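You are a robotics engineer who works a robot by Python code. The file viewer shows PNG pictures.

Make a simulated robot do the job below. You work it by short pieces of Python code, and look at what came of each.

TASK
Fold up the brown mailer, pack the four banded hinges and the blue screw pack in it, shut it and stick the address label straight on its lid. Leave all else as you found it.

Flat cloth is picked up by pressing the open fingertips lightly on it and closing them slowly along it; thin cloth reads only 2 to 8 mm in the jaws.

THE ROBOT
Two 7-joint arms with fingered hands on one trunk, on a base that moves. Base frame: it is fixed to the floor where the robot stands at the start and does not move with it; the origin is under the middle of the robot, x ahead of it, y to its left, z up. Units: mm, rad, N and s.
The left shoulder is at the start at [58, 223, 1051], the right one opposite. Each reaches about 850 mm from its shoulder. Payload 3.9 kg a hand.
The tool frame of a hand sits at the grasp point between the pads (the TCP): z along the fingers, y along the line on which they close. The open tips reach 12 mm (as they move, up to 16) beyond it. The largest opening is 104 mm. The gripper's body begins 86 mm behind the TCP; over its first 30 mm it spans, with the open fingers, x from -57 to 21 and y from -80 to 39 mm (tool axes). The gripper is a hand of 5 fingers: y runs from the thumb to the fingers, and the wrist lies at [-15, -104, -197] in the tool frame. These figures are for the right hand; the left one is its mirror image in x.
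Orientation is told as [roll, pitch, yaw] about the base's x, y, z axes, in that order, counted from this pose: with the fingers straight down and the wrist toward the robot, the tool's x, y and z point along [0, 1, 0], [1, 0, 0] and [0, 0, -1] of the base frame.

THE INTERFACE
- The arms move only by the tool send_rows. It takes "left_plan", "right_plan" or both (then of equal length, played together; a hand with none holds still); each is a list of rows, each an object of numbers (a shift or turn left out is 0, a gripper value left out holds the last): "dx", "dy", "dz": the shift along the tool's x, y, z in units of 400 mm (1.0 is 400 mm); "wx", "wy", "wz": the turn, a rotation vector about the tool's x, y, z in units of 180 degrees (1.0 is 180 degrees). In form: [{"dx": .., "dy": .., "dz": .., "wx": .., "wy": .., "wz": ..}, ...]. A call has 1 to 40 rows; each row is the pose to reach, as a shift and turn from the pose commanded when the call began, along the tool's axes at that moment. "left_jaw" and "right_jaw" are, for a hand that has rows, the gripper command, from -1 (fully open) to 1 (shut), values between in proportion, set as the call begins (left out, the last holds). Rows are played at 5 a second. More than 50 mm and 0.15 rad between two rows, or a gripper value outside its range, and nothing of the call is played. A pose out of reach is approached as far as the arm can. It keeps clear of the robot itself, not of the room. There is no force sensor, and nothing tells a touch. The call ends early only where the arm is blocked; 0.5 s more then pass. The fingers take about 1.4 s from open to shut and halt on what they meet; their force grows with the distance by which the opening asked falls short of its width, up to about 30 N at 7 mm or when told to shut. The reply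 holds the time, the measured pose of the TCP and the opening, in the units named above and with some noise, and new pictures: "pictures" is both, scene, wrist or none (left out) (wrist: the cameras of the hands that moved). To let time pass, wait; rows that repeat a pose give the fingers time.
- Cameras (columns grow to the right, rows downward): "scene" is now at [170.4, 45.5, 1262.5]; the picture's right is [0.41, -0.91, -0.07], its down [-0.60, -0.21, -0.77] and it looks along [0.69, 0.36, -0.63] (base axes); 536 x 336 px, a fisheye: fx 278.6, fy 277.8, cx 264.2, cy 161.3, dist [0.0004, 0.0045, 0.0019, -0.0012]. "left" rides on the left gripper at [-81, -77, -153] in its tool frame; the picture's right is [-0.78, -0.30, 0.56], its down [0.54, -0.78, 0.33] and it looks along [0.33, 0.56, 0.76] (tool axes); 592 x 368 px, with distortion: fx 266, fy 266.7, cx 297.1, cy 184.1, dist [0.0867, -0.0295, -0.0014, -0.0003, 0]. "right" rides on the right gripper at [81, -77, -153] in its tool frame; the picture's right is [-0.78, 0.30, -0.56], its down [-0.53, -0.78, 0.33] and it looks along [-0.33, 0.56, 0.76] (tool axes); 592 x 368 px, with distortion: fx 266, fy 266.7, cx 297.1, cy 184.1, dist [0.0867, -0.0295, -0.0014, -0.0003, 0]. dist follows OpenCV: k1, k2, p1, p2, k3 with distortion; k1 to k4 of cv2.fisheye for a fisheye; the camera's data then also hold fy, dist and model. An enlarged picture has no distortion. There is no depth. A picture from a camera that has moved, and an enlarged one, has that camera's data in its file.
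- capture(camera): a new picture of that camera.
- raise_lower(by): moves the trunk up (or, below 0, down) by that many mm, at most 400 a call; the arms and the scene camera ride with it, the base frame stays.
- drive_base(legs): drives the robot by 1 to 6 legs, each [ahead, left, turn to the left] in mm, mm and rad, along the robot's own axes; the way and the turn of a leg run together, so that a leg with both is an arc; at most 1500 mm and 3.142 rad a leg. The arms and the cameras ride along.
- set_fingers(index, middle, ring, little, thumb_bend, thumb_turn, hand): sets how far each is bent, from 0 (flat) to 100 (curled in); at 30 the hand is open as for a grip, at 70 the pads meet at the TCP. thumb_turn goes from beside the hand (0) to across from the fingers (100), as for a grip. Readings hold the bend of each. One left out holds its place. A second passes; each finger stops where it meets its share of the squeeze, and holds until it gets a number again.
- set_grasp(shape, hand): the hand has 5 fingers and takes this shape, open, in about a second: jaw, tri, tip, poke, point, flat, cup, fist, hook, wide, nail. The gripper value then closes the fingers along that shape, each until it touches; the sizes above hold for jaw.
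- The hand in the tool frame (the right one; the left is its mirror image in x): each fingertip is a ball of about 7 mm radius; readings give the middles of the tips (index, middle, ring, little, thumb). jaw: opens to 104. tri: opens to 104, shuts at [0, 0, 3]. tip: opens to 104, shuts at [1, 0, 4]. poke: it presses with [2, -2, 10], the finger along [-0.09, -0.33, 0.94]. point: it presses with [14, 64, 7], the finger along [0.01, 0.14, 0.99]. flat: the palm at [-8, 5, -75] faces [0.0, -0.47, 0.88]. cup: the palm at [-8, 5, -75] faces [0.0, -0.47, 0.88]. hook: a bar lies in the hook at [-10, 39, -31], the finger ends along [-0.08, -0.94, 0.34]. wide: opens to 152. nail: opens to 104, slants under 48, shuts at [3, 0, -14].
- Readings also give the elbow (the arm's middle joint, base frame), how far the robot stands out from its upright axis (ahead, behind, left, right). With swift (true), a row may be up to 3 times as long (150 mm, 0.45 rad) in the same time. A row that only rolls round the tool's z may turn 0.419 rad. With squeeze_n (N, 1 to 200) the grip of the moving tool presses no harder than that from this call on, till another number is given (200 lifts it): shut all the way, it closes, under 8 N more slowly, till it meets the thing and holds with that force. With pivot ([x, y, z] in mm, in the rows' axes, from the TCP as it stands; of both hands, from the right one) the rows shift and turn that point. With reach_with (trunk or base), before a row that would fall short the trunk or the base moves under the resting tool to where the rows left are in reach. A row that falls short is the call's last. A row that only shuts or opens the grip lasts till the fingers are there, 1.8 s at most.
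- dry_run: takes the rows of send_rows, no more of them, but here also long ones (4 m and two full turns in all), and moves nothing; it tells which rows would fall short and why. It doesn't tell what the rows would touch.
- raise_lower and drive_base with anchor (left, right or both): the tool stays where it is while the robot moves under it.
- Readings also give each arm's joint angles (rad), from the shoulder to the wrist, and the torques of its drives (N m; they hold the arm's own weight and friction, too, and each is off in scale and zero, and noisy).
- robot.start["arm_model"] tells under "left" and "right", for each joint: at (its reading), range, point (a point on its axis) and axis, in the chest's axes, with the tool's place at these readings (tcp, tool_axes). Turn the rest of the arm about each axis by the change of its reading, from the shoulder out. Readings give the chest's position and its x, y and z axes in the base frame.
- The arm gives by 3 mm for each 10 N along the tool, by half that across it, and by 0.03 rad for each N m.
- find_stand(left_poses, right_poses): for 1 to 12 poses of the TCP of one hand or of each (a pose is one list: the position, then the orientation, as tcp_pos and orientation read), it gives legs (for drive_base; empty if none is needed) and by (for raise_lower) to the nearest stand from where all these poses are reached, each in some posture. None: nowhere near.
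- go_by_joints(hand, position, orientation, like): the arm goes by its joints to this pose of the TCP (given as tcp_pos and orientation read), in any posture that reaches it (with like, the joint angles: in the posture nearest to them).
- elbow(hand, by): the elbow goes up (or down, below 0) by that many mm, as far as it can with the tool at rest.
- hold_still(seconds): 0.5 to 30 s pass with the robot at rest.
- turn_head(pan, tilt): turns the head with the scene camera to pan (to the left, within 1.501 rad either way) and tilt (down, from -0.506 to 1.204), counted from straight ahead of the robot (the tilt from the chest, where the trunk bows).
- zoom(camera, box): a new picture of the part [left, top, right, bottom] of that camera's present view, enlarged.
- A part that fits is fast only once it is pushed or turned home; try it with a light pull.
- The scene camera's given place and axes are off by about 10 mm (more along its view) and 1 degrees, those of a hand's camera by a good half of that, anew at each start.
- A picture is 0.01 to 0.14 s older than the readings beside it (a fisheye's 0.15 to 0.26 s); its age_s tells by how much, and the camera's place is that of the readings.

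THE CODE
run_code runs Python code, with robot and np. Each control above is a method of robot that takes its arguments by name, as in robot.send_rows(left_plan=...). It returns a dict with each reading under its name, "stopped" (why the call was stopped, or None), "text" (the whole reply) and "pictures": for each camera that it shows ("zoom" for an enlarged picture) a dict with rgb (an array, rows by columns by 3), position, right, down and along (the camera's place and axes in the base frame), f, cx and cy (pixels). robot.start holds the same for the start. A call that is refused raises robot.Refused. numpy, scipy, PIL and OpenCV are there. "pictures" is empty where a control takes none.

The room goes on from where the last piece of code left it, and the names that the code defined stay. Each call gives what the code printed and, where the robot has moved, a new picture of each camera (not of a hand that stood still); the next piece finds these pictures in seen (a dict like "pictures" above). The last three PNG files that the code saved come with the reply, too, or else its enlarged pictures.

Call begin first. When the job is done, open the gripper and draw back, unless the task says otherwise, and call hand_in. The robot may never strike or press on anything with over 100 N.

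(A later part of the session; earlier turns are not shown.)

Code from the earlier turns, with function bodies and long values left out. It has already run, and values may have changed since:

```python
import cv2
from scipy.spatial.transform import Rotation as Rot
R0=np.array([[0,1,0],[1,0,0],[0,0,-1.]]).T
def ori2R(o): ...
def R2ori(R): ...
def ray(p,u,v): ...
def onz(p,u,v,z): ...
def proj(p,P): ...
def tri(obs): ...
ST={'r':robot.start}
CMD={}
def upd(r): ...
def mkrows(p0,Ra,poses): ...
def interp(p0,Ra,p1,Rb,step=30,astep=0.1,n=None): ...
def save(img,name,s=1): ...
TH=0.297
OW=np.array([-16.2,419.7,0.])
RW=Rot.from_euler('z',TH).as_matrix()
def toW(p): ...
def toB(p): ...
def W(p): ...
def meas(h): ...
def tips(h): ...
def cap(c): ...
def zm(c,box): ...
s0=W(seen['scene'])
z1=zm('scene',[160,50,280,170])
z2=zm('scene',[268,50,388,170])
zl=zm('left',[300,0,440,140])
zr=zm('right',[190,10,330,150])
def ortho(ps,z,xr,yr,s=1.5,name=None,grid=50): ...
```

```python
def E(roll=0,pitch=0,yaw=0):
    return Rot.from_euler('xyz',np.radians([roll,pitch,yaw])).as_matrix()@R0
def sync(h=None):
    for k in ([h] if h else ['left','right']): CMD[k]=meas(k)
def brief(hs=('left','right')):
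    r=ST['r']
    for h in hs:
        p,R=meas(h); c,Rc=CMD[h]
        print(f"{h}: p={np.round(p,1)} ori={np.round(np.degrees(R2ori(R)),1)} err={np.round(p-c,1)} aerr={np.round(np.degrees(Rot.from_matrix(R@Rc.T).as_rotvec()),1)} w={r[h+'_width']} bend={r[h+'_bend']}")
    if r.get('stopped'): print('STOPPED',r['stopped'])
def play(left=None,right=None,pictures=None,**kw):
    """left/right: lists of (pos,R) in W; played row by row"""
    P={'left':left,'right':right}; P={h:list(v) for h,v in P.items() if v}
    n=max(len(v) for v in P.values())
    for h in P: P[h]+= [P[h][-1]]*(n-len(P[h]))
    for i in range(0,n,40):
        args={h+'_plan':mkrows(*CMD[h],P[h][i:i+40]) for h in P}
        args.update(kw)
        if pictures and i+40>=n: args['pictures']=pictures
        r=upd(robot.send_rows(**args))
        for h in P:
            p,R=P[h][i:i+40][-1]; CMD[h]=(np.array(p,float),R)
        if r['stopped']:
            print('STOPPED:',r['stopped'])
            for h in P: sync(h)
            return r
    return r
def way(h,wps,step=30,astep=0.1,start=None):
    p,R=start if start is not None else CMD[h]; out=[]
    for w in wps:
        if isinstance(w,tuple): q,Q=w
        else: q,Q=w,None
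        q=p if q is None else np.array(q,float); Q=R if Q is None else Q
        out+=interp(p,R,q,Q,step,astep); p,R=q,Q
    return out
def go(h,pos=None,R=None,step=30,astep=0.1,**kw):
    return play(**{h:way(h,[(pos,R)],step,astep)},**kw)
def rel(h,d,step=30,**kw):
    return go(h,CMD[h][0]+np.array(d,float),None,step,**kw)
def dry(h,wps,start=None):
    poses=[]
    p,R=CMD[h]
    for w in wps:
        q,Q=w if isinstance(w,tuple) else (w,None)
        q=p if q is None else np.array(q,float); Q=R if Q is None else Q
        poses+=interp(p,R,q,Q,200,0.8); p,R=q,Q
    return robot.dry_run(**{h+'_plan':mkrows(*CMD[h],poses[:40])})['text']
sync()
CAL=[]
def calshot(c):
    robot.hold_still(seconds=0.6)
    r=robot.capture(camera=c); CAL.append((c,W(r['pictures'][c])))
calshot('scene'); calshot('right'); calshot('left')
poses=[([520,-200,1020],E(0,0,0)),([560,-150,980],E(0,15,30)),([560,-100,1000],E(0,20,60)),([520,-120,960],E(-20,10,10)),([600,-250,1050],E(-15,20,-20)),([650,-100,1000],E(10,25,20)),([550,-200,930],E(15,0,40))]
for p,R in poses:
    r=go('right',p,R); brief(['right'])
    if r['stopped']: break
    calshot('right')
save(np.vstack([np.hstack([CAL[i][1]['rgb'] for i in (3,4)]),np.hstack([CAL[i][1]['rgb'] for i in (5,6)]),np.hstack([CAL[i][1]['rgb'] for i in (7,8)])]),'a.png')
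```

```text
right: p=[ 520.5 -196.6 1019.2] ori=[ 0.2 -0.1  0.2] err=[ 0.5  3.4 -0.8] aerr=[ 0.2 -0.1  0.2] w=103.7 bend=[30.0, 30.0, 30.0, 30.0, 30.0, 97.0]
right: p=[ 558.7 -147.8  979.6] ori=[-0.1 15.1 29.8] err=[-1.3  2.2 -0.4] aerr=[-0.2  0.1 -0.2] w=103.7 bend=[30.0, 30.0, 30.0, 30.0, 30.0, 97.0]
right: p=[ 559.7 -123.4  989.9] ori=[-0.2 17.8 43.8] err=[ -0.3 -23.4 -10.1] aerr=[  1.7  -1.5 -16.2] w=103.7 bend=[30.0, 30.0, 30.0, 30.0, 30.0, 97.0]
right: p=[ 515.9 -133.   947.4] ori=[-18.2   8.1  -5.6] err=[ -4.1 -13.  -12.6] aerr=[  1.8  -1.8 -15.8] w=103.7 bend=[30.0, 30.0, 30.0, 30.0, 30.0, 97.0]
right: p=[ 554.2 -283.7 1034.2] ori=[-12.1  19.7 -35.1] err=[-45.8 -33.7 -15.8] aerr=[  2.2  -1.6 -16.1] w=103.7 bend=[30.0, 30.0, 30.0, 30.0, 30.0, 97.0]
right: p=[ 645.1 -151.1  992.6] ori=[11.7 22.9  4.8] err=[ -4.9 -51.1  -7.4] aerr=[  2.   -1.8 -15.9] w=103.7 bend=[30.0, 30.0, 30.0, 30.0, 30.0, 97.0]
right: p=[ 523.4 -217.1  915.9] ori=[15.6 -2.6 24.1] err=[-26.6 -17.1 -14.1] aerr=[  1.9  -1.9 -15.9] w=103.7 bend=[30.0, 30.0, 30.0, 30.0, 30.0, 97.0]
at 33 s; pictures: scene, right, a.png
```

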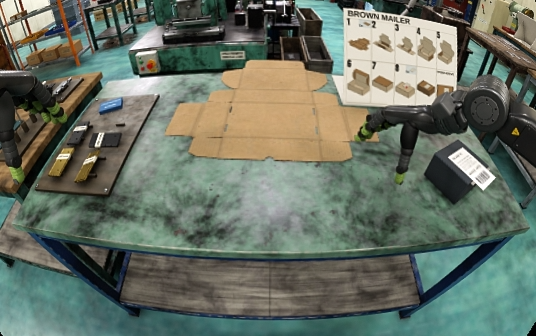

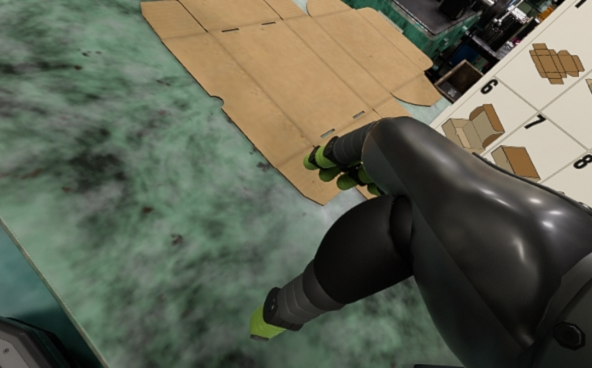

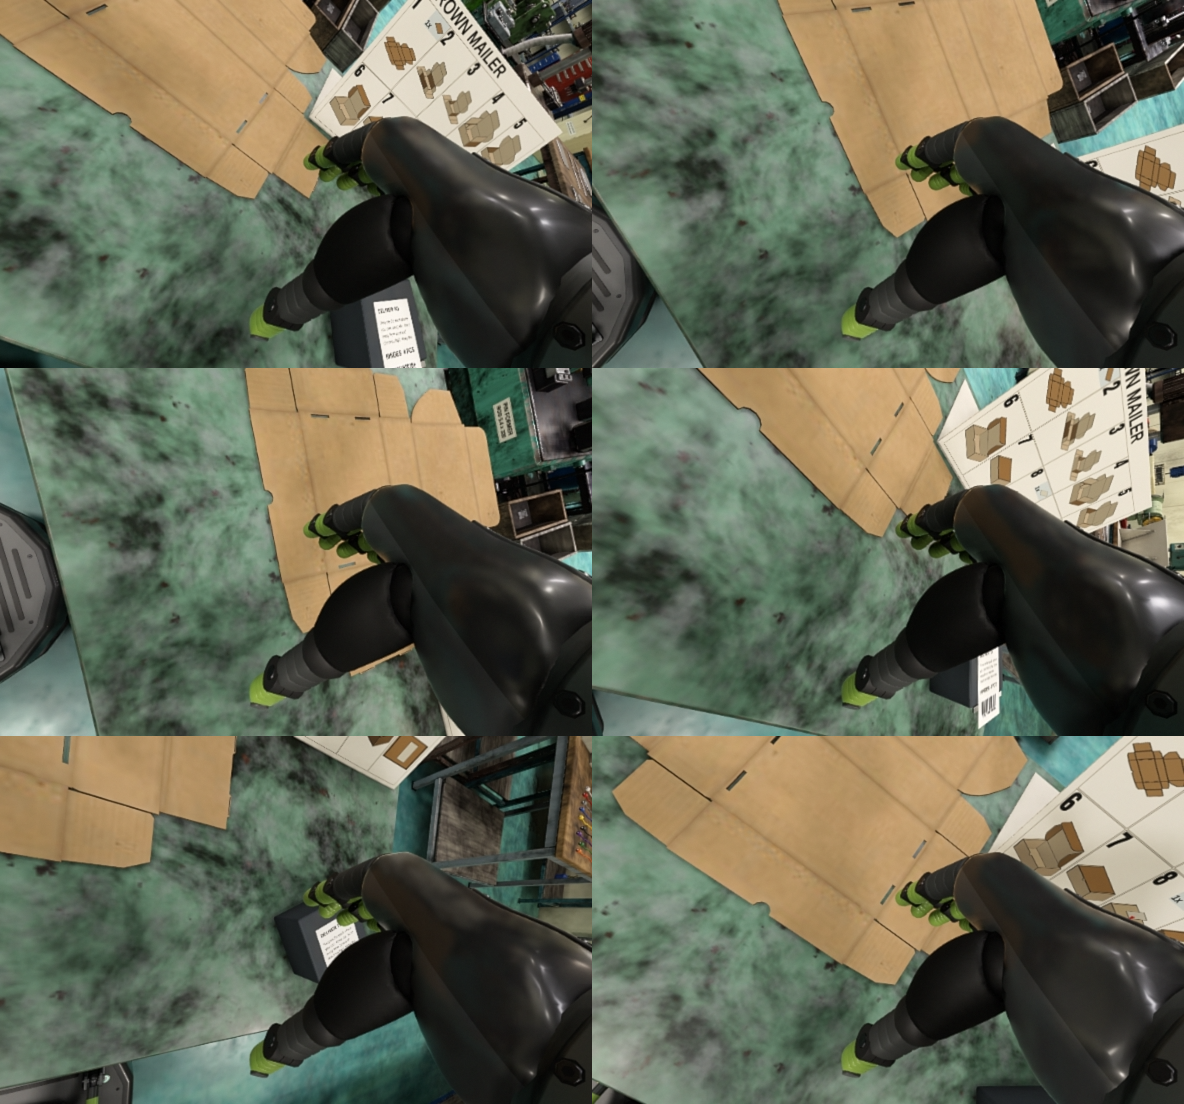

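```python
print(ST['r']['text'])
KEYS=set(robot.start.keys())
def extra(r):
    return [l for l in r['text'].split('\n') if l.split(':')[0] not in KEYS and 'joints allow a turn' not in l]
def play(left=None,right=None,pictures=None,**kw):
    P={'left':left,'right':right}; P={h:list(v) for h,v in P.items() if v}
    n=max(len(v) for v in P.values())
    for h in P: P[h]+= [P[h][-1]]*(n-len(P[h]))
    for i in range(0,n,40):
        args={h+'_plan':mkrows(*CMD[h],P[h][i:i+40]) for h in P}
        args.update(kw)
        if pictures and i+40>=n: args['pictures']=pictures
        r=upd(robot.send_rows(**args))
        for h in P:
            p,R=P[h][i:i+40][-1]; CMD[h]=(np.array(p,float),R)
        ex=extra(r)
        bad=bool(r['stopped'])
        if ex: print('NOTE:',ex)
        for h in P:
            p,R=meas(h)
            if np.linalg.norm(p-CMD[h][0])>15 or Rot.from_matrix(R@CMD[h][1].T).magnitude()>0.1: bad=True
        if any('short' in l or 'reach' in l for l in ex): bad=True
        if bad:
            print('BAD MOVE:',r['stopped']); brief(list(P))
            for h in P: sync(h)
            raise RuntimeError('move stopped')
    return r
sync()
AM=robot.start['arm_model']
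def chest(r=None):
    r=r or ST['r']; return toW(r['chest position']), RW.T@np.array(r['chest axes']).T
def fk(h,q,ch=None,allpts=False):
    m=AM[h]; R=np.eye(3); t=np.zeros(3); pts=[]; axs=[]
    for i in range(7):
        a=np.array(m['axis'][i]); a=a/np.linalg.norm(a); p=np.array(m['point'][i])
        pts.append(R@p+t); axs.append(R@a)
        Ri=Rot.from_rotvec(a*(q[i]-m['at'][i])).as_matrix()
        t=t+R@(p-Ri@p); R=R@Ri
    P=R@np.array(m['tcp'])+t; Q=R@np.array(m['tool_axes']).T
    c,C=ch or chest()
    if allpts: return c+C@P, C@Q, np.array(pts)@C.T+c, np.array(axs)@C.T
    return c+C@P, C@Q
for h in ('left','right'):
    P,Q=fk(h,ST['r'][h+'_joint angles']); print(h,P-meas(h)[0],np.degrees(Rot.from_matrix(Q@meas(h)[1].T).as_rotvec()))
go('right',[480,-260,1020],E(0,0,0)); brief()
for p,R in [([520,200,1020],E(0,0,0)),([560,150,980],E(0,15,-30)),([520,120,960],E(20,10,-10)),([600,250,1050],E(15,20,20)),([650,100,1000],E(-10,25,-20)),([550,200,940],E(-15,0,-35)),([480,260,1020],E(0,0,0))]:
    r=go('left',p,R); brief(['left']); print(r['left_joint angles'])
    calshot('left')
for pan,tilt in [(0.3,0.8),(-0.3,0.8),(0,0.9),(0,0.7)]:
    upd(robot.turn_head(pan=pan,tilt=tilt)); calshot('scene')
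```

```text
time: 32.0
left_tcp_pos: [280.6, 819.9, 1070.5]
left_orientation: [-0.001, 0.002, 0.301]
left_width: 103.7
left_shape: jaw
left_bend: [30.0, 30.0, 30.0, 30.0, 30.0, 97.0]
left_fingertips: [[-5.7, 57.3, 2.5], [10.9, 59.0, 3.3], [28.2, 60.0, -0.8], [43.5, 57.1, -19.2], [0.2, -58.4, 1.8]]
left_joint angles: [1.815, 1.19, -0.778, 2.154, 1.538, -1.892, 0.878]
left_joint torques: [5.79, -2.27, 5.21, -1.7, -0.99, 0.53, 0.0]
left_elbow: [16.8, 971.8, 1077.4]
right_tcp_pos: [547.8, 365.3, 915.9]
right_orientation: [0.273, -0.045, 0.718]
right_width: 103.7
right_shape: jaw
right_bend: [30.0, 30.0, 30.0, 30.0, 30.0, 97.0]
right_fingertips: [[5.4, 58.1, 3.7], [-10.4, 58.9, 3.6], [-27.9, 58.8, -0.3], [-42.2, 57.1, -19.1], [-0.2, -58.7, 2.4]]
right_joint angles: [1.883, 1.148, -1.592, 1.895, -1.489, 0.918, -2.719]
right_joint torques: [11.91, -2.65, 7.88, -0.7, -0.08, -0.53, -0.18]
right_elbow: [340.6, -13.8, 1068.8]
right joints allow a turn about the tool's z of: [6.109, -0.175]
trunk travel left (down, up): [-175.0, 217.0]
robot x, y, heading: [-16.2, 419.8, 0.297]
stands out: [600.0, 424.0, 599.0, 581.0]
chest position: [7.7, 423.3, 1055.2]
chest axes: [[0.9415, 0.2913, -0.1692], [-0.2956, 0.9553, 0.0], [0.1616, 0.05, 0.9856]]
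head pan, tilt: [0.002, 0.599]
left [-0.581 -1.6    2.444] [ 0.07  -0.191 -0.044]
right [ 0.421 -2.352  0.952] [ 0.085 -0.185 -0.126]
left: p=[ 401.3  296.  1070.9] ori=[-0.1  0.1  0.2] err=[0.4 0.2 0.4] aerr=[0. 0. 0.] w=103.7 bend=[30.0, 30.0, 30.0, 30.0, 30.0, 97.0]
right: p=[ 483.3 -260.9 1020.6] ori=[ 0.1  0.1 -0.2] err=[ 3.3 -0.9  0.6] aerr=[ 0.1  0.1 -0.2] w=103.7 bend=[30.0, 30.0, 30.0, 30.0, 30.0, 97.0]
left: p=[ 519.   199.9 1021.2] ori=[-0.1  0.1 -0.3] err=[-1.  -0.1  1.2] aerr=[-0.1  0.1 -0.3] w=103.7 bend=[30.0, 30.0, 30.0, 30.0, 30.0, 97.0]
[1.754, 0.824, -1.028, 1.936, 1.203, -1.756, 0.955]
left: p=[559.8 148.7 982.5] ori=[ -0.1  14.9 -30.6] err=[-0.2 -1.3  2.5] aerr=[-0.1 -0.1 -0.6] w=103.7 bend=[30.0, 30.0, 30.0, 30.0, 30.0, 97.0]
[1.742, 0.592, -1.094, 1.513, 1.403, -1.686, 0.339]
left: p=[518.6 119.9 960.6] ori=[20.1 10.1 -9.9] err=[-1.4 -0.1  0.6] aerr=[0.1 0.1 0.1] w=103.7 bend=[30.0, 30.0, 30.0, 30.0, 30.0, 97.0]
[1.874, 0.504, -1.379, 1.81, 1.171, -1.824, 0.876]
left: p=[ 599.8  249.8 1050.9] ori=[14.9 20.3 20.1] err=[-0.2 -0.2  0.9] aerr=[-0.2  0.2  0.1] w=103.7 bend=[30.0, 30.0, 30.0, 30.0, 30.0, 97.0]
[2.145, 0.476, -1.571, 1.052, 1.408, -1.88, 0.712]
left: p=[ 648.8   98.7 1001.6] ori=[-10.   25.  -20.1] err=[-1.2 -1.3  1.6] aerr=[ 0.  -0.  -0.1] w=103.7 bend=[30.0, 30.0, 30.0, 30.0, 30.0, 97.0]
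[1.965, 0.134, -1.335, 0.539, 1.583, -1.67, 0.176]
left: p=[550.2 199.2 941.3] ori=[-14.9   0.  -35. ] err=[ 0.2 -0.8  1.3] aerr=[ 0.1 -0.1 -0. ] w=103.7 bend=[30.0, 30.0, 30.0, 30.0, 30.0, 97.0]
[1.63, 0.956, -1.182, 1.651, 1.71, -1.21, 0.145]
left: p=[ 479.4  261.2 1021.4] ori=[-0.3 -0.3  0.1] err=[-0.6  1.2  1.4] aerr=[-0.3 -0.3  0.1] w=103.7 bend=[30.0, 30.0, 30.0, 30.0, 30.0, 97.0]
[1.902, 1.096, -1.18, 2.059, 1.361, -1.627, 0.915]
at 59 s; pictures: scene, right, left
```

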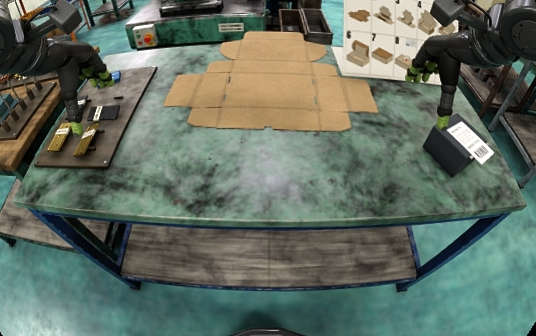

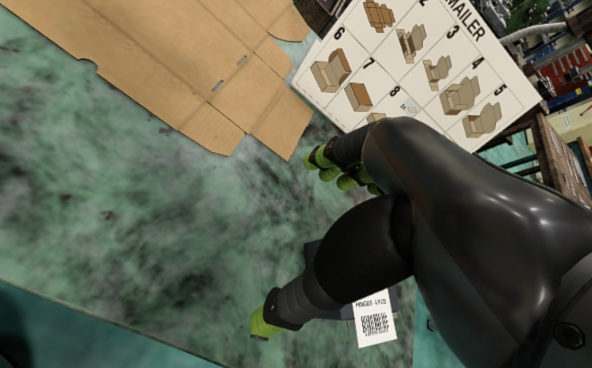

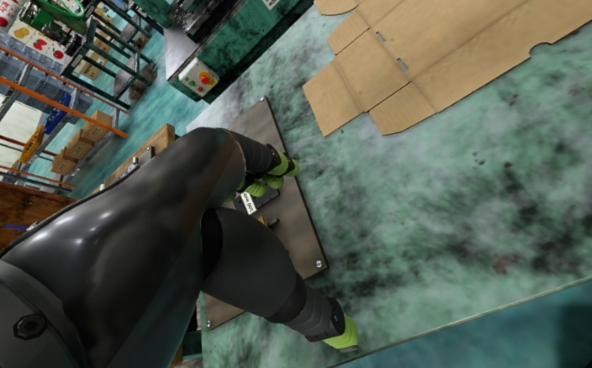

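```python
from scipy.optimize import least_squares
XR=(410,1090); YR=(-620,560); SC=1.0
def handmask(c,shape):
    m=np.ones(shape[:2],np.uint8)*255
    if c=='scene': return m
    poly=np.array([[240,350],[245,295],[300,255],[312,200],[295,165],[310,135],[370,105],[440,115],[592,195],[592,368],[400,368],[400,290],[330,320],[275,350]])
    if c=='left': poly=np.stack([607-poly[:,0]-8,poly[:,1]+8],1)
    cv2.fillPoly(m,[poly.astype(np.int32)],0)
    return cv2.erode(m,np.ones((21,21),np.uint8))
ORT=[]
xs=np.arange(XR[1],XR[0],-1.); ys=np.arange(YR[1],YR[0],-1.); Xg,Yg=np.meshgrid(xs,ys,indexing='ij')
free=(Xg<620)&(Yg<300)&(Yg>-330)|((Xg<700)&(Yg>190)&(Yg<290))|((Xg<700)&(Yg<-230)&(Yg>-330))|((Xg>900)&(Xg<1080)&(Yg>180)&(Yg<280))|((Xg>700)&(Xg<860)&(Yg<-325)&(Yg>-600))
for c,p in CAL:
    o=ortho([p],812,XR,YR,1.0,grid=0)
    q=dict(p); q['rgb']=np.repeat(handmask(c,p['rgb'].shape)[...,None],3,2)
    m=ortho([q],812,XR,YR,1.0,grid=0)[...,0]>250
    d=np.stack([Xg,Yg,np.full(Xg.shape,812.)],2)-p['position']; dist=np.linalg.norm(d,axis=2)
    m&=(d@p['along']/dist>0.62)&(dist<750)
    g=cv2.cvtColor(o,cv2.COLOR_RGB2GRAY).astype(np.float32)
    g=cv2.GaussianBlur(g,(0,0),1.5)-cv2.GaussianBlur(g,(0,0),10)
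    ORT.append((g,m&free))
M=[]; hw=20; sr=22
for i in range(len(CAL)):
  for j in range(i+1,len(CAL)):
    gi,mi=ORT[i]; gj,mj=ORT[j]
    for v in range(hw+2,gi.shape[0]-hw-1,32):
      for u in range(hw+sr,gi.shape[1]-hw-sr,32):
        if not mi[v-hw:v+hw+1,u-hw:u+hw+1].all() or not mj[v-hw:v+hw+1,u-hw:u+hw+1].all(): continue
        if v-hw-sr<0 or v+hw+sr+1>gi.shape[0]: continue
        res=cv2.matchTemplate(gj[v-hw-sr:v+hw+sr+1,u-hw-sr:u+hw+sr+1],gi[v-hw:v+hw+1,u-hw:u+hw+1],cv2.TM_CCOEFF_NORMED)
        _,mx,_,(a_,b_)=cv2.minMaxLoc(res)
        if mx<0.85 or min(a_,b_)==0 or max(a_,b_)==2*sr: continue
        du=a_-sr+0.5*(res[b_,a_-1]-res[b_,a_+1])/(res[b_,a_-1]-2*mx+res[b_,a_+1]); dv=b_-sr+0.5*(res[b_-1,a_]-res[b_+1,a_])/(res[b_-1,a_]-2*mx+res[b_+1,a_])
        M.append((i,j,XR[1]-v,YR[1]-u,XR[1]-v-dv,YR[1]-u-du))
M=np.array(M); print(len(M))
I=M[:,0].astype(int); J=M[:,1].astype(int)
POS=np.array([p['position'] for c,p in CAL]); RC=np.array([np.stack([p['right'],p['down'],p['along']],1) for c,p in CAL]); CI=np.array([['scene','left','right'].index(c) for c,p in CAL])
def camdir(idx,xy):
    d=np.c_[xy,np.full(len(xy),812.)]-POS[idx]; return np.einsum('nij,ni->nj',RC[idx],d)
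Di=camdir(I,M[:,2:4]); Dj=camdir(J,M[:,4:6]); N=len(CAL)
def resid(x):
    mo=x[:18].reshape(3,6); zt=x[18]; no=x[19:].reshape(N,6)
    t=mo[CI,:3]+no[:,:3]; w=(mo[CI,3:]+no[:,3:])/1000
    P=POS+np.einsum('nij,nj->ni',RC,t); R=RC@Rot.from_rotvec(w).as_matrix()
    def hit(idx,D):
        d=np.einsum('nij,nj->ni',R[idx],D); return (P[idx]+d*((zt-P[idx,2])/d[:,2])[:,None])[:,:2]
    e=(hit(I,Di)-hit(J,Dj)).ravel()
    return np.r_[e/2.0,(no[:,:3]/0.4).ravel(),(no[:,3:]/1.0).ravel(),(mo[:,:3]/np.array([[10],[5],[5]])).ravel(),(mo[:,3:]/np.array([[17],[10],[10]])).ravel()]
x0=np.zeros(19+6*N); x0[18]=812
sol=least_squares(resid,x0,loss='soft_l1')
print(sol.x[:18].reshape(3,6),sol.x[18]); e=resid(sol.x)[:2*len(M)]*2; print(np.median(abs(e)),np.std(e))
cov=np.linalg.inv(sol.jac.T@sol.jac); print(np.sqrt(np.diag(cov))[:19])
print(sol.x[19:].reshape(N,6).std(0))
```

```text
5829
[[  4.35    1.428  -3.269 -18.409   2.978  16.449]
 [ -5.36    1.597   5.225   7.276  -2.008  11.325]
 [  1.431   6.484   5.013   1.364  -5.888  -5.743]] 799.2594044663915
0.1220534087628593 0.23856352571572556
[0.71  0.836 0.966 1.036 1.23  1.302 0.908 0.788 0.736 1.394 1.459 1.488 0.897 0.762 0.783 1.501 1.635 1.496 0.68 ]
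[0.271 0.27  0.504 0.565 0.485 0.511]
at 59 s; pictures: none, as the robot has not moved
```

```python
MO=dict(zip(['scene','left','right'],sol.x[:18].reshape(3,6)))
ZT=799.5
W0=W
def corr(q,c):
    q=dict(q); R=np.stack([q['right'],q['down'],q['along']],1)
    q['position']=q['position']+R@MO[c][:3]; R=R@Rot.from_rotvec(MO[c][3:]/1000).as_matrix()
    q['right'],q['down'],q['along']=R.T
    return q
def WC(p,c): return corr(W0(p),c)
def cap(c): return WC(robot.capture(camera=c)['pictures'][c],c)
def zm(c,box): return WC(robot.zoom(camera=c,box=[int(x) for x in box])['pictures']['zoom'],c)
def see(c): return WC(seen[c],c)
z1c,z2c,zlc,zrc=corr(z1,'scene'),corr(z2,'scene'),corr(zl,'left'),corr(zr,'right')
for n,o in dict(L_tipF=[(z1c,53,388),(zlc,205,292)],L_tipB=[(z1c,117,258),(zlc,146,178)],L_slotF=[(z1c,318,365),(zlc,389,120)],L_slotB=[(z1c,337,289),(zlc,336,60)],L_earF=[(z1c,161,463),(zlc,347,281)],
   R_tipF=[(z2c,467,417),(zrc,388,351)],R_tipB=[(z2c,415,283),(zrc,451,238)],R_slotF=[(z2c,198,378),(zrc,225,172)],R_slotB=[(z2c,188,302),(zrc,279,116)],R_earF=[(z2c,347,486),(zrc,253,332)]).items():
    print(n,tri(o))
_=ortho([corr(s0,'scene'),z1c,z2c],ZT+3,(600,1300),(-360,340),1.4,'a.png')
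r=upd(robot.set_grasp(shape='nail',hand='right')); print(r['right_fingertips'],r['right_bend'],r['right_width'])
r=play(right=[CMD['right']]*2,right_jaw=0.3); print(r['right_fingertips'],r['right_bend'],r['right_width'])
z=zm('right',[220,120,400,300]); save(z['rgb'],'b.png')
z=zm('scene',[390,40,490,140]); save(z['rgb'],'c.png')
```

```text
L_tipF (array([743.222, 261.757, 793.436]), [1.3, 1.3])
L_tipB (array([900.24 , 253.518, 791.223]), [0.7, 0.7])
L_slotF (array([765.235,  90.405, 792.888]), [0.5, 0.5])
L_slotB (array([855.481,  84.506, 791.221]), [0.6, 0.6])
L_earF (array([669.738, 177.862, 793.329]), [1.6, 1.6])
R_tipF (array([ 683.754, -305.284,  813.607]), [1.8, 1.8])
R_tipB (array([ 823.92 , -312.767,  817.826]), [2.1, 2.1])
R_slotF (array([ 724.102, -145.368,  814.844]), [1.6, 1.6])
R_slotB (array([ 805.812, -150.509,  816.1  ]), [1.1, 1.1])
R_earF (array([ 626.954, -217.658,  811.695]), [2.0, 2.0])
[[-0.3, 57.5, 2.2], [-9.7, -3.8, -45.1], [-25.0, -7.3, -51.5], [-36.3, -10.1, -54.3], [-0.2, -58.7, 2.4]] [31.0, 92.0, 93.0, 92.0, 30.0, 97.0] 98.4
[[2.4, 22.7, -14.9], [-8.4, -4.9, -47.5], [-25.5, -7.5, -55.9], [-36.9, -9.4, -61.3], [1.4, -24.9, -15.7]] [70.0, 93.0, 95.0, 96.0, 47.0, 100.0] 35.5
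at 62 s; pictures: scene, right, a.png, b.png, c.png
```

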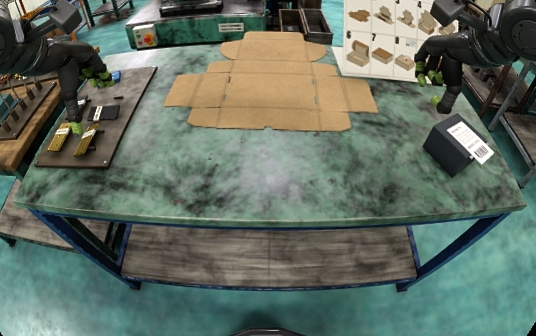

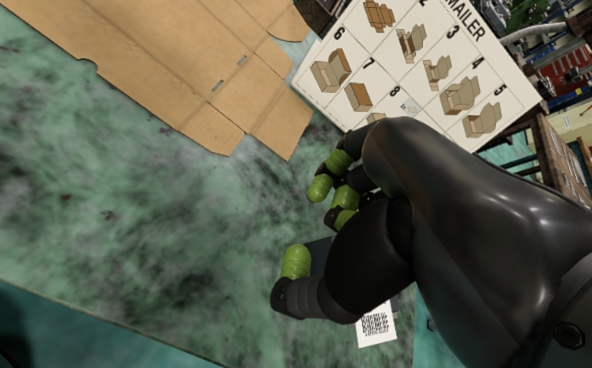

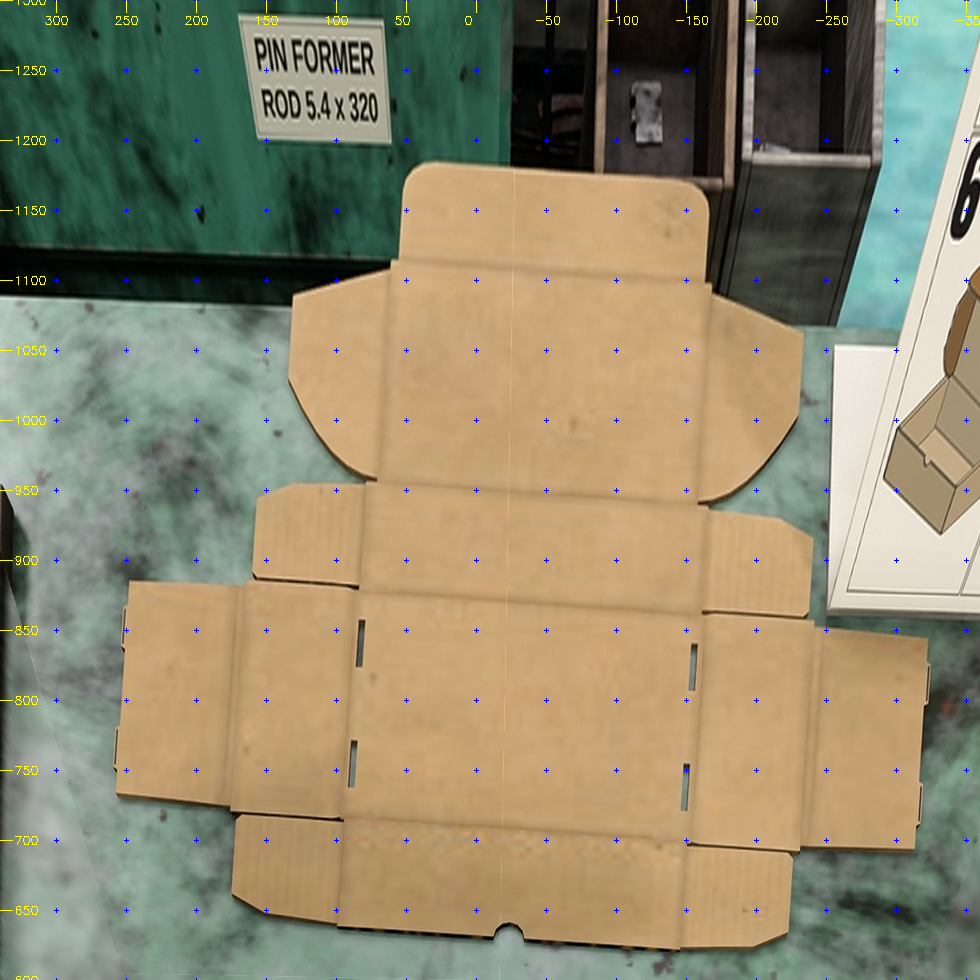

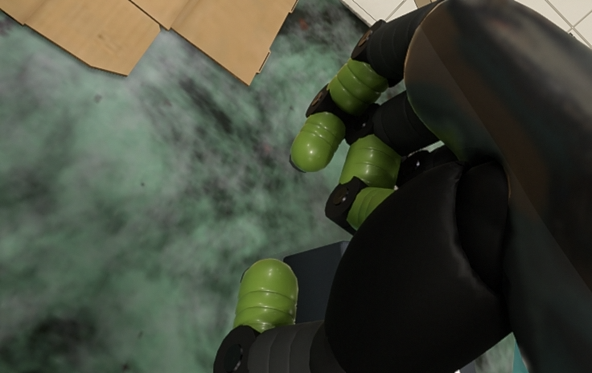

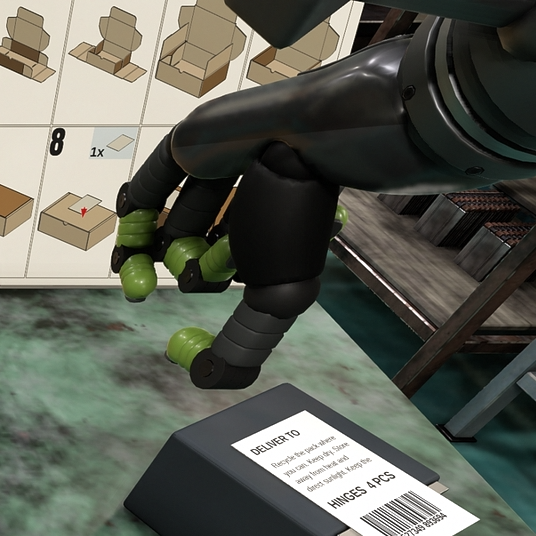

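```python
CC=[corr(p,c) for c,p in CAL]
for i,(c,p) in enumerate(CAL): print(i,c,p['position'])
ims=[ortho([CC[i]],ZT+3,(600,1000),(-340,290),1.0) for i in (0,8,14,20,4,11)]
save(np.vstack([np.hstack(ims[0:2]),np.hstack(ims[2:4]),np.hstack(ims[4:6])]),'a.png')
print(s0['position'],s0['along'],z1['position'],z1['along'],CAL[0][1]['along'])
```

```text
0 scene [ 178.573   -2.886 1254.6  ]
1 right [ 327.607 -173.365 1203.8  ]
2 left [ 323.4    215.072 1224.   ]
3 right [ 443.657 -116.749 1172.   ]
4 right [ 488.008  -93.825 1147.   ]
5 right [ 483.478  -83.34  1157.9  ]
6 right [ 471.1     -2.477 1076.5  ]
7 right [ 595.029 -174.685 1184.4  ]
8 right [ 636.286 -103.439 1174.2  ]
9 right [ 433.737 -218.187 1081.6  ]
10 left [ 440.682  117.163 1173.4  ]
11 left [ 487.318   96.301 1148.1  ]
12 left [ 442.215    1.552 1089.1  ]
13 left [ 611.889  128.139 1195.3  ]
14 left [ 630.254   45.653 1181.1  ]
15 left [ 465.687  209.801 1107.2  ]
16 left [ 402.453  179.165 1173.2  ]
17 scene [ 161.491   23.99  1239.6  ]
18 scene [ 161.689  -30.034 1239.6  ]
19 scene [ 157.863   -3.241 1231.1  ]
20 scene [ 172.413   -3.197 1247.3  ]
[ 177.951   -4.578 1254.8  ] [ 0.72   0.004 -0.694] [ 177.951   -4.578 1254.8  ] [ 0.72   0.004 -0.694] [ 0.72   0.004 -0.694]
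at 62 s; pictures: a.png
```

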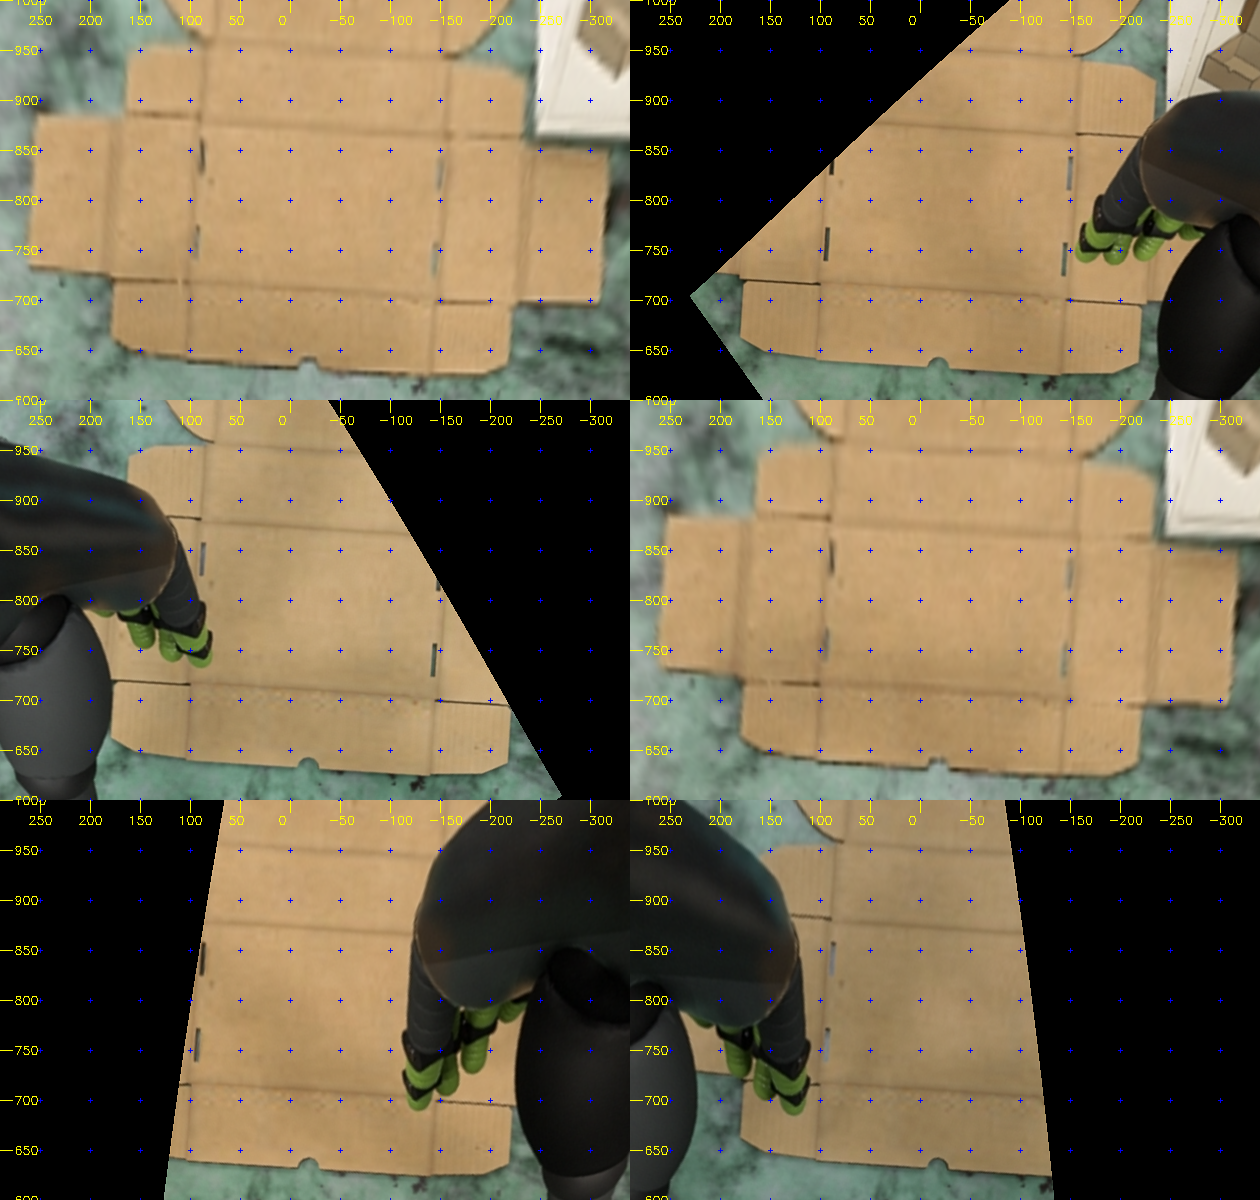

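```python
go('right',[520,-120,1000],E(0,0,0))
FT={}
for b in (0,15,30,45,60,75,100):
    r=upd(robot.set_fingers(hand='right',index=b,middle=b,ring=b,little=b,thumb_bend=0,thumb_turn=0))
    r=upd(robot.hold_still(seconds=0.5))
    print(b,r['right_bend'],r['right_fingertips']); FT[b]=r['right_fingertips']
    if b==0: za=zm('scene',[250,0,450,200])
r=upd(robot.set_fingers(hand='right',index=0)); zb=zm('scene',[250,0,450,200])
r=upd(robot.set_fingers(hand='right',index=0,middle=0,ring=0,little=0))
for tt in (0,50,100):
  for tb in (0,30,60,100):
    r=upd(robot.set_fingers(hand='right',thumb_bend=tb,thumb_turn=tt)); r=upd(robot.hold_still(seconds=0.5))
    print(tt,tb,r['right_bend'][4:],r['right_fingertips'][4])
zc=zm('scene',[250,0,450,200])
```

```text
0 [19.0, 54.0, 63.0, 71.0, 0.0, 80.0] [[10.3, 77.2, -14.9], [-9.9, 34.2, -6.7], [-27.9, 25.0, -14.9], [-40.3, 16.9, -27.4], [32.9, -79.7, -11.6]]
15 [15.0, 19.0, 26.0, 40.0, 3.0, 23.0] [[8.9, 79.2, -8.5], [-10.9, 78.3, -2.7], [-29.2, 65.8, -4.8], [-44.2, 49.7, -19.5], [98.0, -59.3, -59.9]]
30 [31.0, 30.0, 30.0, 31.0, 6.0, 0.0] [[6.3, 58.7, 3.6], [-10.5, 58.6, 3.8], [-28.4, 59.6, 0.7], [-44.2, 54.4, -17.7], [107.4, -44.5, -88.9]]
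45 [45.0, 45.0, 45.0, 44.0, 6.0, 0.0] [[6.0, 39.1, 4.7], [-10.9, 38.8, 4.4], [-26.9, 39.6, 0.2], [-42.7, 41.4, -13.7], [107.4, -44.5, -88.9]]
60 [60.0, 59.0, 60.0, 57.0, 5.0, 0.0] [[6.2, 20.5, 4.3], [-11.6, 20.6, 3.7], [-28.5, 20.2, -0.5], [-42.1, 25.8, -11.8], [107.4, -44.5, -88.9]]
75 [75.0, 75.0, 75.0, 74.0, 5.0, 0.0] [[5.7, -3.0, -4.0], [-10.2, -3.0, -4.8], [-26.1, -3.1, -8.7], [-41.0, 0.8, -18.2], [107.4, -44.5, -88.9]]
100 [86.0, 92.0, 93.0, 89.0, 5.0, 0.0] [[3.7, -18.3, -27.4], [-10.3, -17.6, -42.8], [-23.3, -20.7, -49.8], [-33.3, -19.8, -44.3], [107.4, -43.5, -89.2]]
0 0 [4.0, 0.0] [106.7, -45.2, -89.0]
0 30 [29.0, 1.0] [108.3, -28.2, -80.2]
0 60 [38.0, 12.0] [95.8, 6.4, -68.8]
0 100 [100.0, 0.0] [39.0, 44.2, -52.6]
50 0 [3.0, 47.0] [71.6, -71.7, -31.2]
50 30 [32.0, 54.0] [71.6, -54.8, -21.0]
50 60 [38.0, 39.0] [65.8, -24.4, -14.2]
50 100 [100.0, 8.0] [35.2, 37.4, -43.0]
100 0 [4.0, 59.0] [58.8, -76.5, -22.6]
100 30 [31.0, 98.0] [0.8, -60.5, 2.1]
100 60 [32.0, 100.0] [-2.9, -34.1, 5.9]
100 100 [83.0, 80.0] [6.8, 21.0, -8.2]
at 99 s; pictures: scene, right, 098_zoom.png, 112_zoom.png, 138_zoom.png
```

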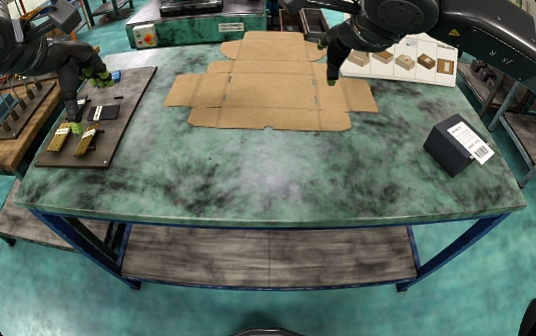

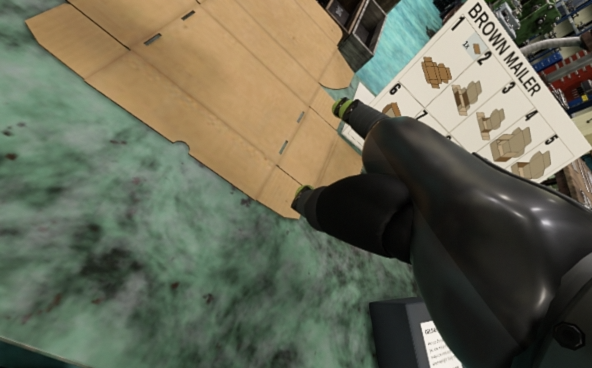

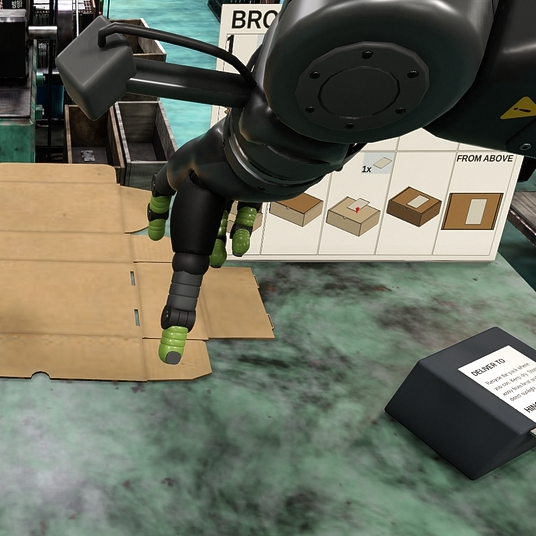

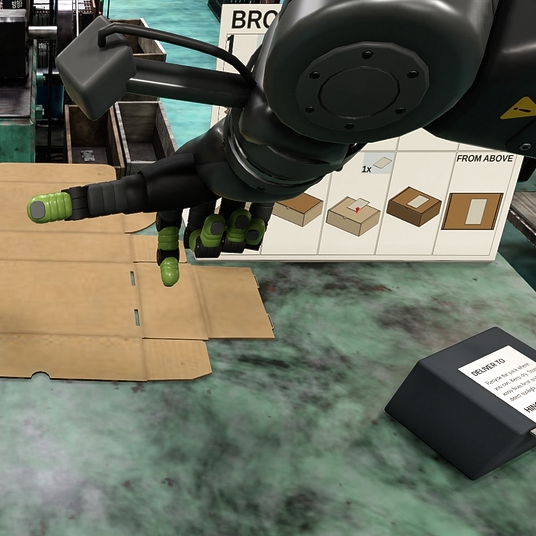

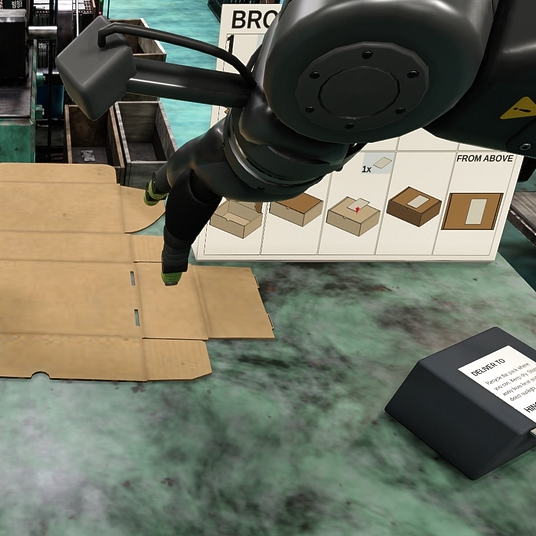

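```python
def ik(h,P,Q,q0,ch=None,wq=0.02):
    lo,hi=np.array(AM[h]['range']).T; ch=ch or chest()
    q0=np.clip(np.array(q0,float),lo+0.03,hi-0.03)
    def f(q):
        p,R=fk(h,q,ch); return np.r_[(p-P)/100,Rot.from_matrix(R@Q.T).as_rotvec(),wq*(q-q0)*0.1]
    s=least_squares(f,q0,bounds=(lo+0.02,hi-0.02),max_nfev=60)
    e=f(s.x); return s.x,np.linalg.norm(e[:3])*100,np.degrees(np.linalg.norm(e[3:6]))
def gbj(h,pos,R,like=None):
    kw={} if like is None else {'like':[float(x) for x in like]}
    r=upd(robot.go_by_joints(hand=h,position=[float(x) for x in toB(pos)],orientation=[float(x) for x in R2ori(RW@R)],**kw))
    CMD[h]=(np.array(pos,float),R)
    if extra(r): print(extra(r))
    brief([h]); print(r[h+'_joint angles'])
    if np.linalg.norm(meas(h)[0]-CMD[h][0])>6: sync(h)
    return r
upd(robot.set_grasp(shape='jaw',hand='right')); upd(robot.hold_still(seconds=1))
q=np.array(ST['r']['right_joint angles']); print(q)
for pos,R in [([520,-120,1000],E(0,0,0)),([560,-100,1050],E(0,-30,40)),([560,-60,1050],E(0,-45,40)),([560,-60,1050],E(40,-30,10))]:
    a_,e1,e2=ik('right',np.array(pos),R,q); print(a_,e1,e2)
    b_,e1,e2=ik('right',np.array(pos),R,[a_[0],a_[1],a_[2],a_[3],a_[4]+np.pi,-a_[5],a_[6]+np.pi]); print(' flip',b_,e1,e2)
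```

```text
[ 2.145  0.677 -1.593  1.923 -1.805  1.478 -1.878]
[ 2.144  0.673 -1.594  1.921 -1.807  1.477 -1.879] 7.364941552261214e-07 6.329991678739248e-07
 flip [ 2.144  0.673 -1.594  1.92   1.335 -1.477  1.262] 2.448562482248297e-07 2.477491830077431e-07
[ 1.985  0.945 -1.492  1.97  -1.855  0.696 -2.574] 0.0001810544859441333 0.0004903665676425877
 flip [ 1.985  0.945 -1.492  1.969  1.287 -0.696  0.567] 2.3685460653646714e-07 5.747517184128763e-07
[ 1.811  0.927 -1.44   2.089 -2.485  0.555 -2.095] 0.00017491673501073875 0.0005242191422813577
 flip [ 1.811  0.927 -1.44   2.089  0.657 -0.555  1.046] 1.7211703457391966e-07 4.494775032278798e-07
[ 1.76   0.934 -1.37   2.015 -2.181  0.558 -1.808] 0.0001475359497072111 0.00047099386107234896
 flip [ 1.76   0.934 -1.37   2.014  0.961 -0.558  1.333] 2.2629920116685786e-07 6.334711876924926e-07
at 101 s; pictures: scene, right
```

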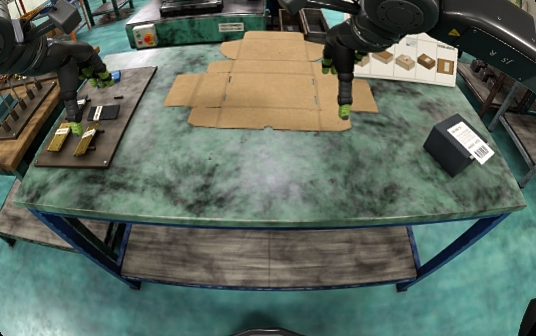

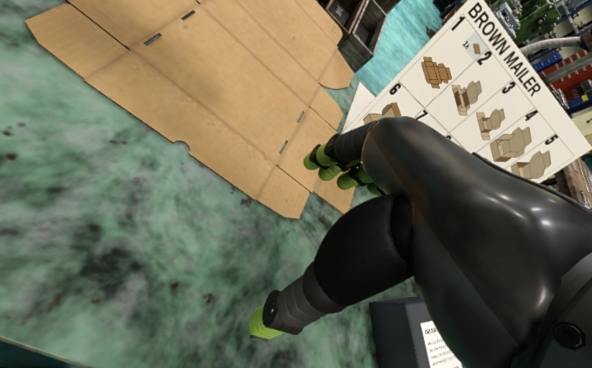

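```python
go('right',[560,-60,1080],E(20,-40,30)); brief(['right'])
q=np.array(ST['r']['right_joint angles']); print(q)
r=gbj('right',[560,-60,1080],E(20,-40,30),like=[q[0],q[1],q[2],q[3],q[4]+np.pi,-q[5],q[6]+np.pi])
```

```text
right: p=[ 561.3  -60.2 1081. ] ori=[ 20.1 -39.9  29.7] err=[ 1.3 -0.2  1. ] aerr=[ 0.   0.1 -0.2] w=96.4 bend=[31.0, 30.0, 30.0, 30.0, 34.0, 97.0]
[ 1.871  0.93  -1.403  1.963 -1.965  0.487 -2.297]
right: p=[ 560.   -58.6 1079. ] ori=[ 20.1 -39.8  30.2] err=[-0.   1.4 -1. ] aerr=[-0.   0.2  0.3] w=96.4 bend=[31.0, 30.0, 30.0, 30.0, 34.0, 97.0]
[1.951, 0.939, -1.504, 1.969, 1.176, -0.433, 0.878]
at 110 s; pictures: scene, right
```

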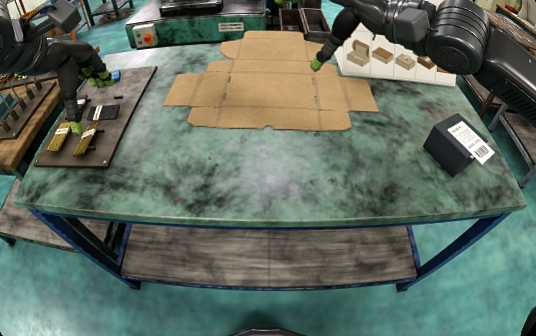

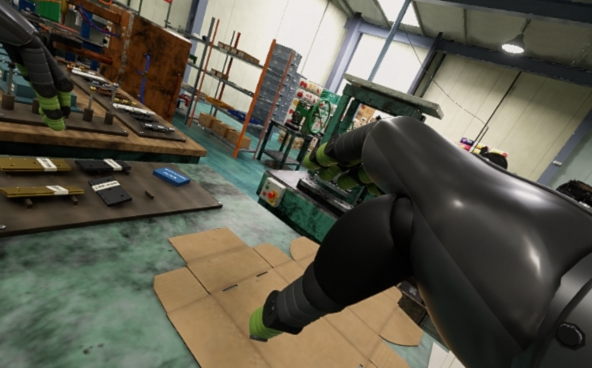

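```python
go('right',[520,20,1000],E(0,0,90)); brief(['right']); print(ST['r']['right_joint angles'])
def plane(ps,O,ex,ey,xr,yr,s=2,name=None,grid=20):
    # image right = ex, image up = ey
    a=np.arange(xr[0],xr[1],1/s); b=np.arange(yr[1],yr[0],-1/s); Bm,Am=np.meshgrid(b,a,indexing='ij')
    P=np.array(O)+Am.reshape(-1,1)*np.array(ex)+Bm.reshape(-1,1)*np.array(ey)
    out=np.zeros(Am.shape+(3,),np.uint8)
    for p in ps:
        uv=proj(p,P).reshape(Am.shape+(2,)).astype(np.float32)
        im=cv2.remap(np.ascontiguousarray(p['rgb']),uv[...,0],uv[...,1],cv2.INTER_CUBIC)
        H,Wd=p['rgb'].shape[:2]; m=(uv[...,0]>=0)&(uv[...,0]<Wd-1)&(uv[...,1]>=0)&(uv[...,1]<H-1)
        out[m]=im[m]
    if grid:
        for x in range(int(np.ceil(xr[0]/grid))*grid,int(xr[1])+1,grid):
            u=int(round((x-xr[0])*s)); cv2.putText(out,str(x),(u-10,12),0,0.35,(255,255,0),1)
            for y in range(int(np.ceil(yr[0]/grid))*grid,int(yr[1])+1,grid):
                v=int(round((yr[1]-y)*s)); cv2.drawMarker(out,(u,v),(255,0,0),0,5,1)
        for y in range(int(np.ceil(yr[0]/grid))*grid,int(yr[1])+1,grid):
            v=int(round((yr[1]-y)*s)); cv2.putText(out,str(y),(2,v+4),0,0.35,(255,255,0),1)
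    if name: save(out,name)
    return out
def look(P,rad=60,c='scene',base=None):
    base=base or cap(c); uv=proj(base,P)[0]; d=np.linalg.norm(np.array(P)-base['position']); h=max(rad/d*base['f'],20)
    H,Wd=base['rgb'].shape[:2]
    b=[max(0,uv[0]-h),max(0,uv[1]-h),min(Wd,uv[0]+h),min(H,uv[1]+h)]
    return zm(c,b)
upd(robot.turn_head(pan=0,tilt=0.45))
Rv=Rot.from_euler('y',np.radians(25)).as_matrix()@E(0,0,90)
go('right',[500,20,1000],Rv); brief(['right'])
ims=[]
for sh,j in [('jaw',None),('flat',None),('point',None),('nail',0.2)]:
    upd(robot.set_grasp(shape=sh,hand='right')); 
    r=play(right=[CMD['right']]*8,**({} if j is None else {'right_jaw':j})); print(sh,r['right_fingertips'],r['right_bend'])
    p,R=meas('right'); z=look(p-R[:,2]*60,150)
    ims.append(plane([z],p+R[:,0]*5,-R[:,1],-R[:,2],(-130,130),(-30,200),2.2))
save(np.vstack([np.hstack(ims[:2]),np.hstack(ims[2:])]),'a.png')
```

```text
right: p=[ 519.3   19.5 1000.8] ori=[ 0.   0.2 90. ] err=[-0.7 -0.5  0.8] aerr=[-0.2 -0.   0. ] w=96.4 bend=[31.0, 30.0, 30.0, 30.0, 34.0, 97.0]
[1.997, 0.377, -1.48, 1.374, 2.1, -1.239, -0.557]
right: p=[499.7  20.  999.4] ori=[25.   0.1 90. ] err=[-0.3  0.  -0.6] aerr=[-0.1  0.  -0. ] w=96.4 bend=[31.0, 30.0, 30.0, 30.0, 34.0, 97.0]
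jaw [[5.9, 59.3, 2.9], [-10.8, 59.6, 4.4], [-27.7, 60.0, -1.3], [-41.9, 56.8, -19.1], [-0.5, -60.1, 1.9]] [31.0, 30.0, 30.0, 30.0, 34.0, 97.0]
flat [[11.8, 96.1, -25.1], [-11.3, 105.8, -19.0], [-32.3, 98.3, -23.9], [-55.4, 73.3, -32.8], [39.7, 56.8, -48.1]] [0.0, 0.0, 0.0, 2.0, 70.0, 0.0]
point [[12.3, 62.7, 0.5], [-11.0, -6.6, -56.3], [-25.9, -9.9, -63.7], [-37.0, -9.3, -67.1], [18.0, 29.9, -26.6]] [29.0, 100.0, 100.0, 100.0, 98.0, 87.0]
nail [[0.7, 27.2, -13.7], [-9.4, -3.6, -46.9], [-24.9, -6.7, -56.4], [-36.0, -8.6, -63.2], [0.6, -29.0, -14.8]] [63.0, 93.0, 95.0, 96.0, 42.0, 100.0]
at 133 s; pictures: scene, right, a.png
```

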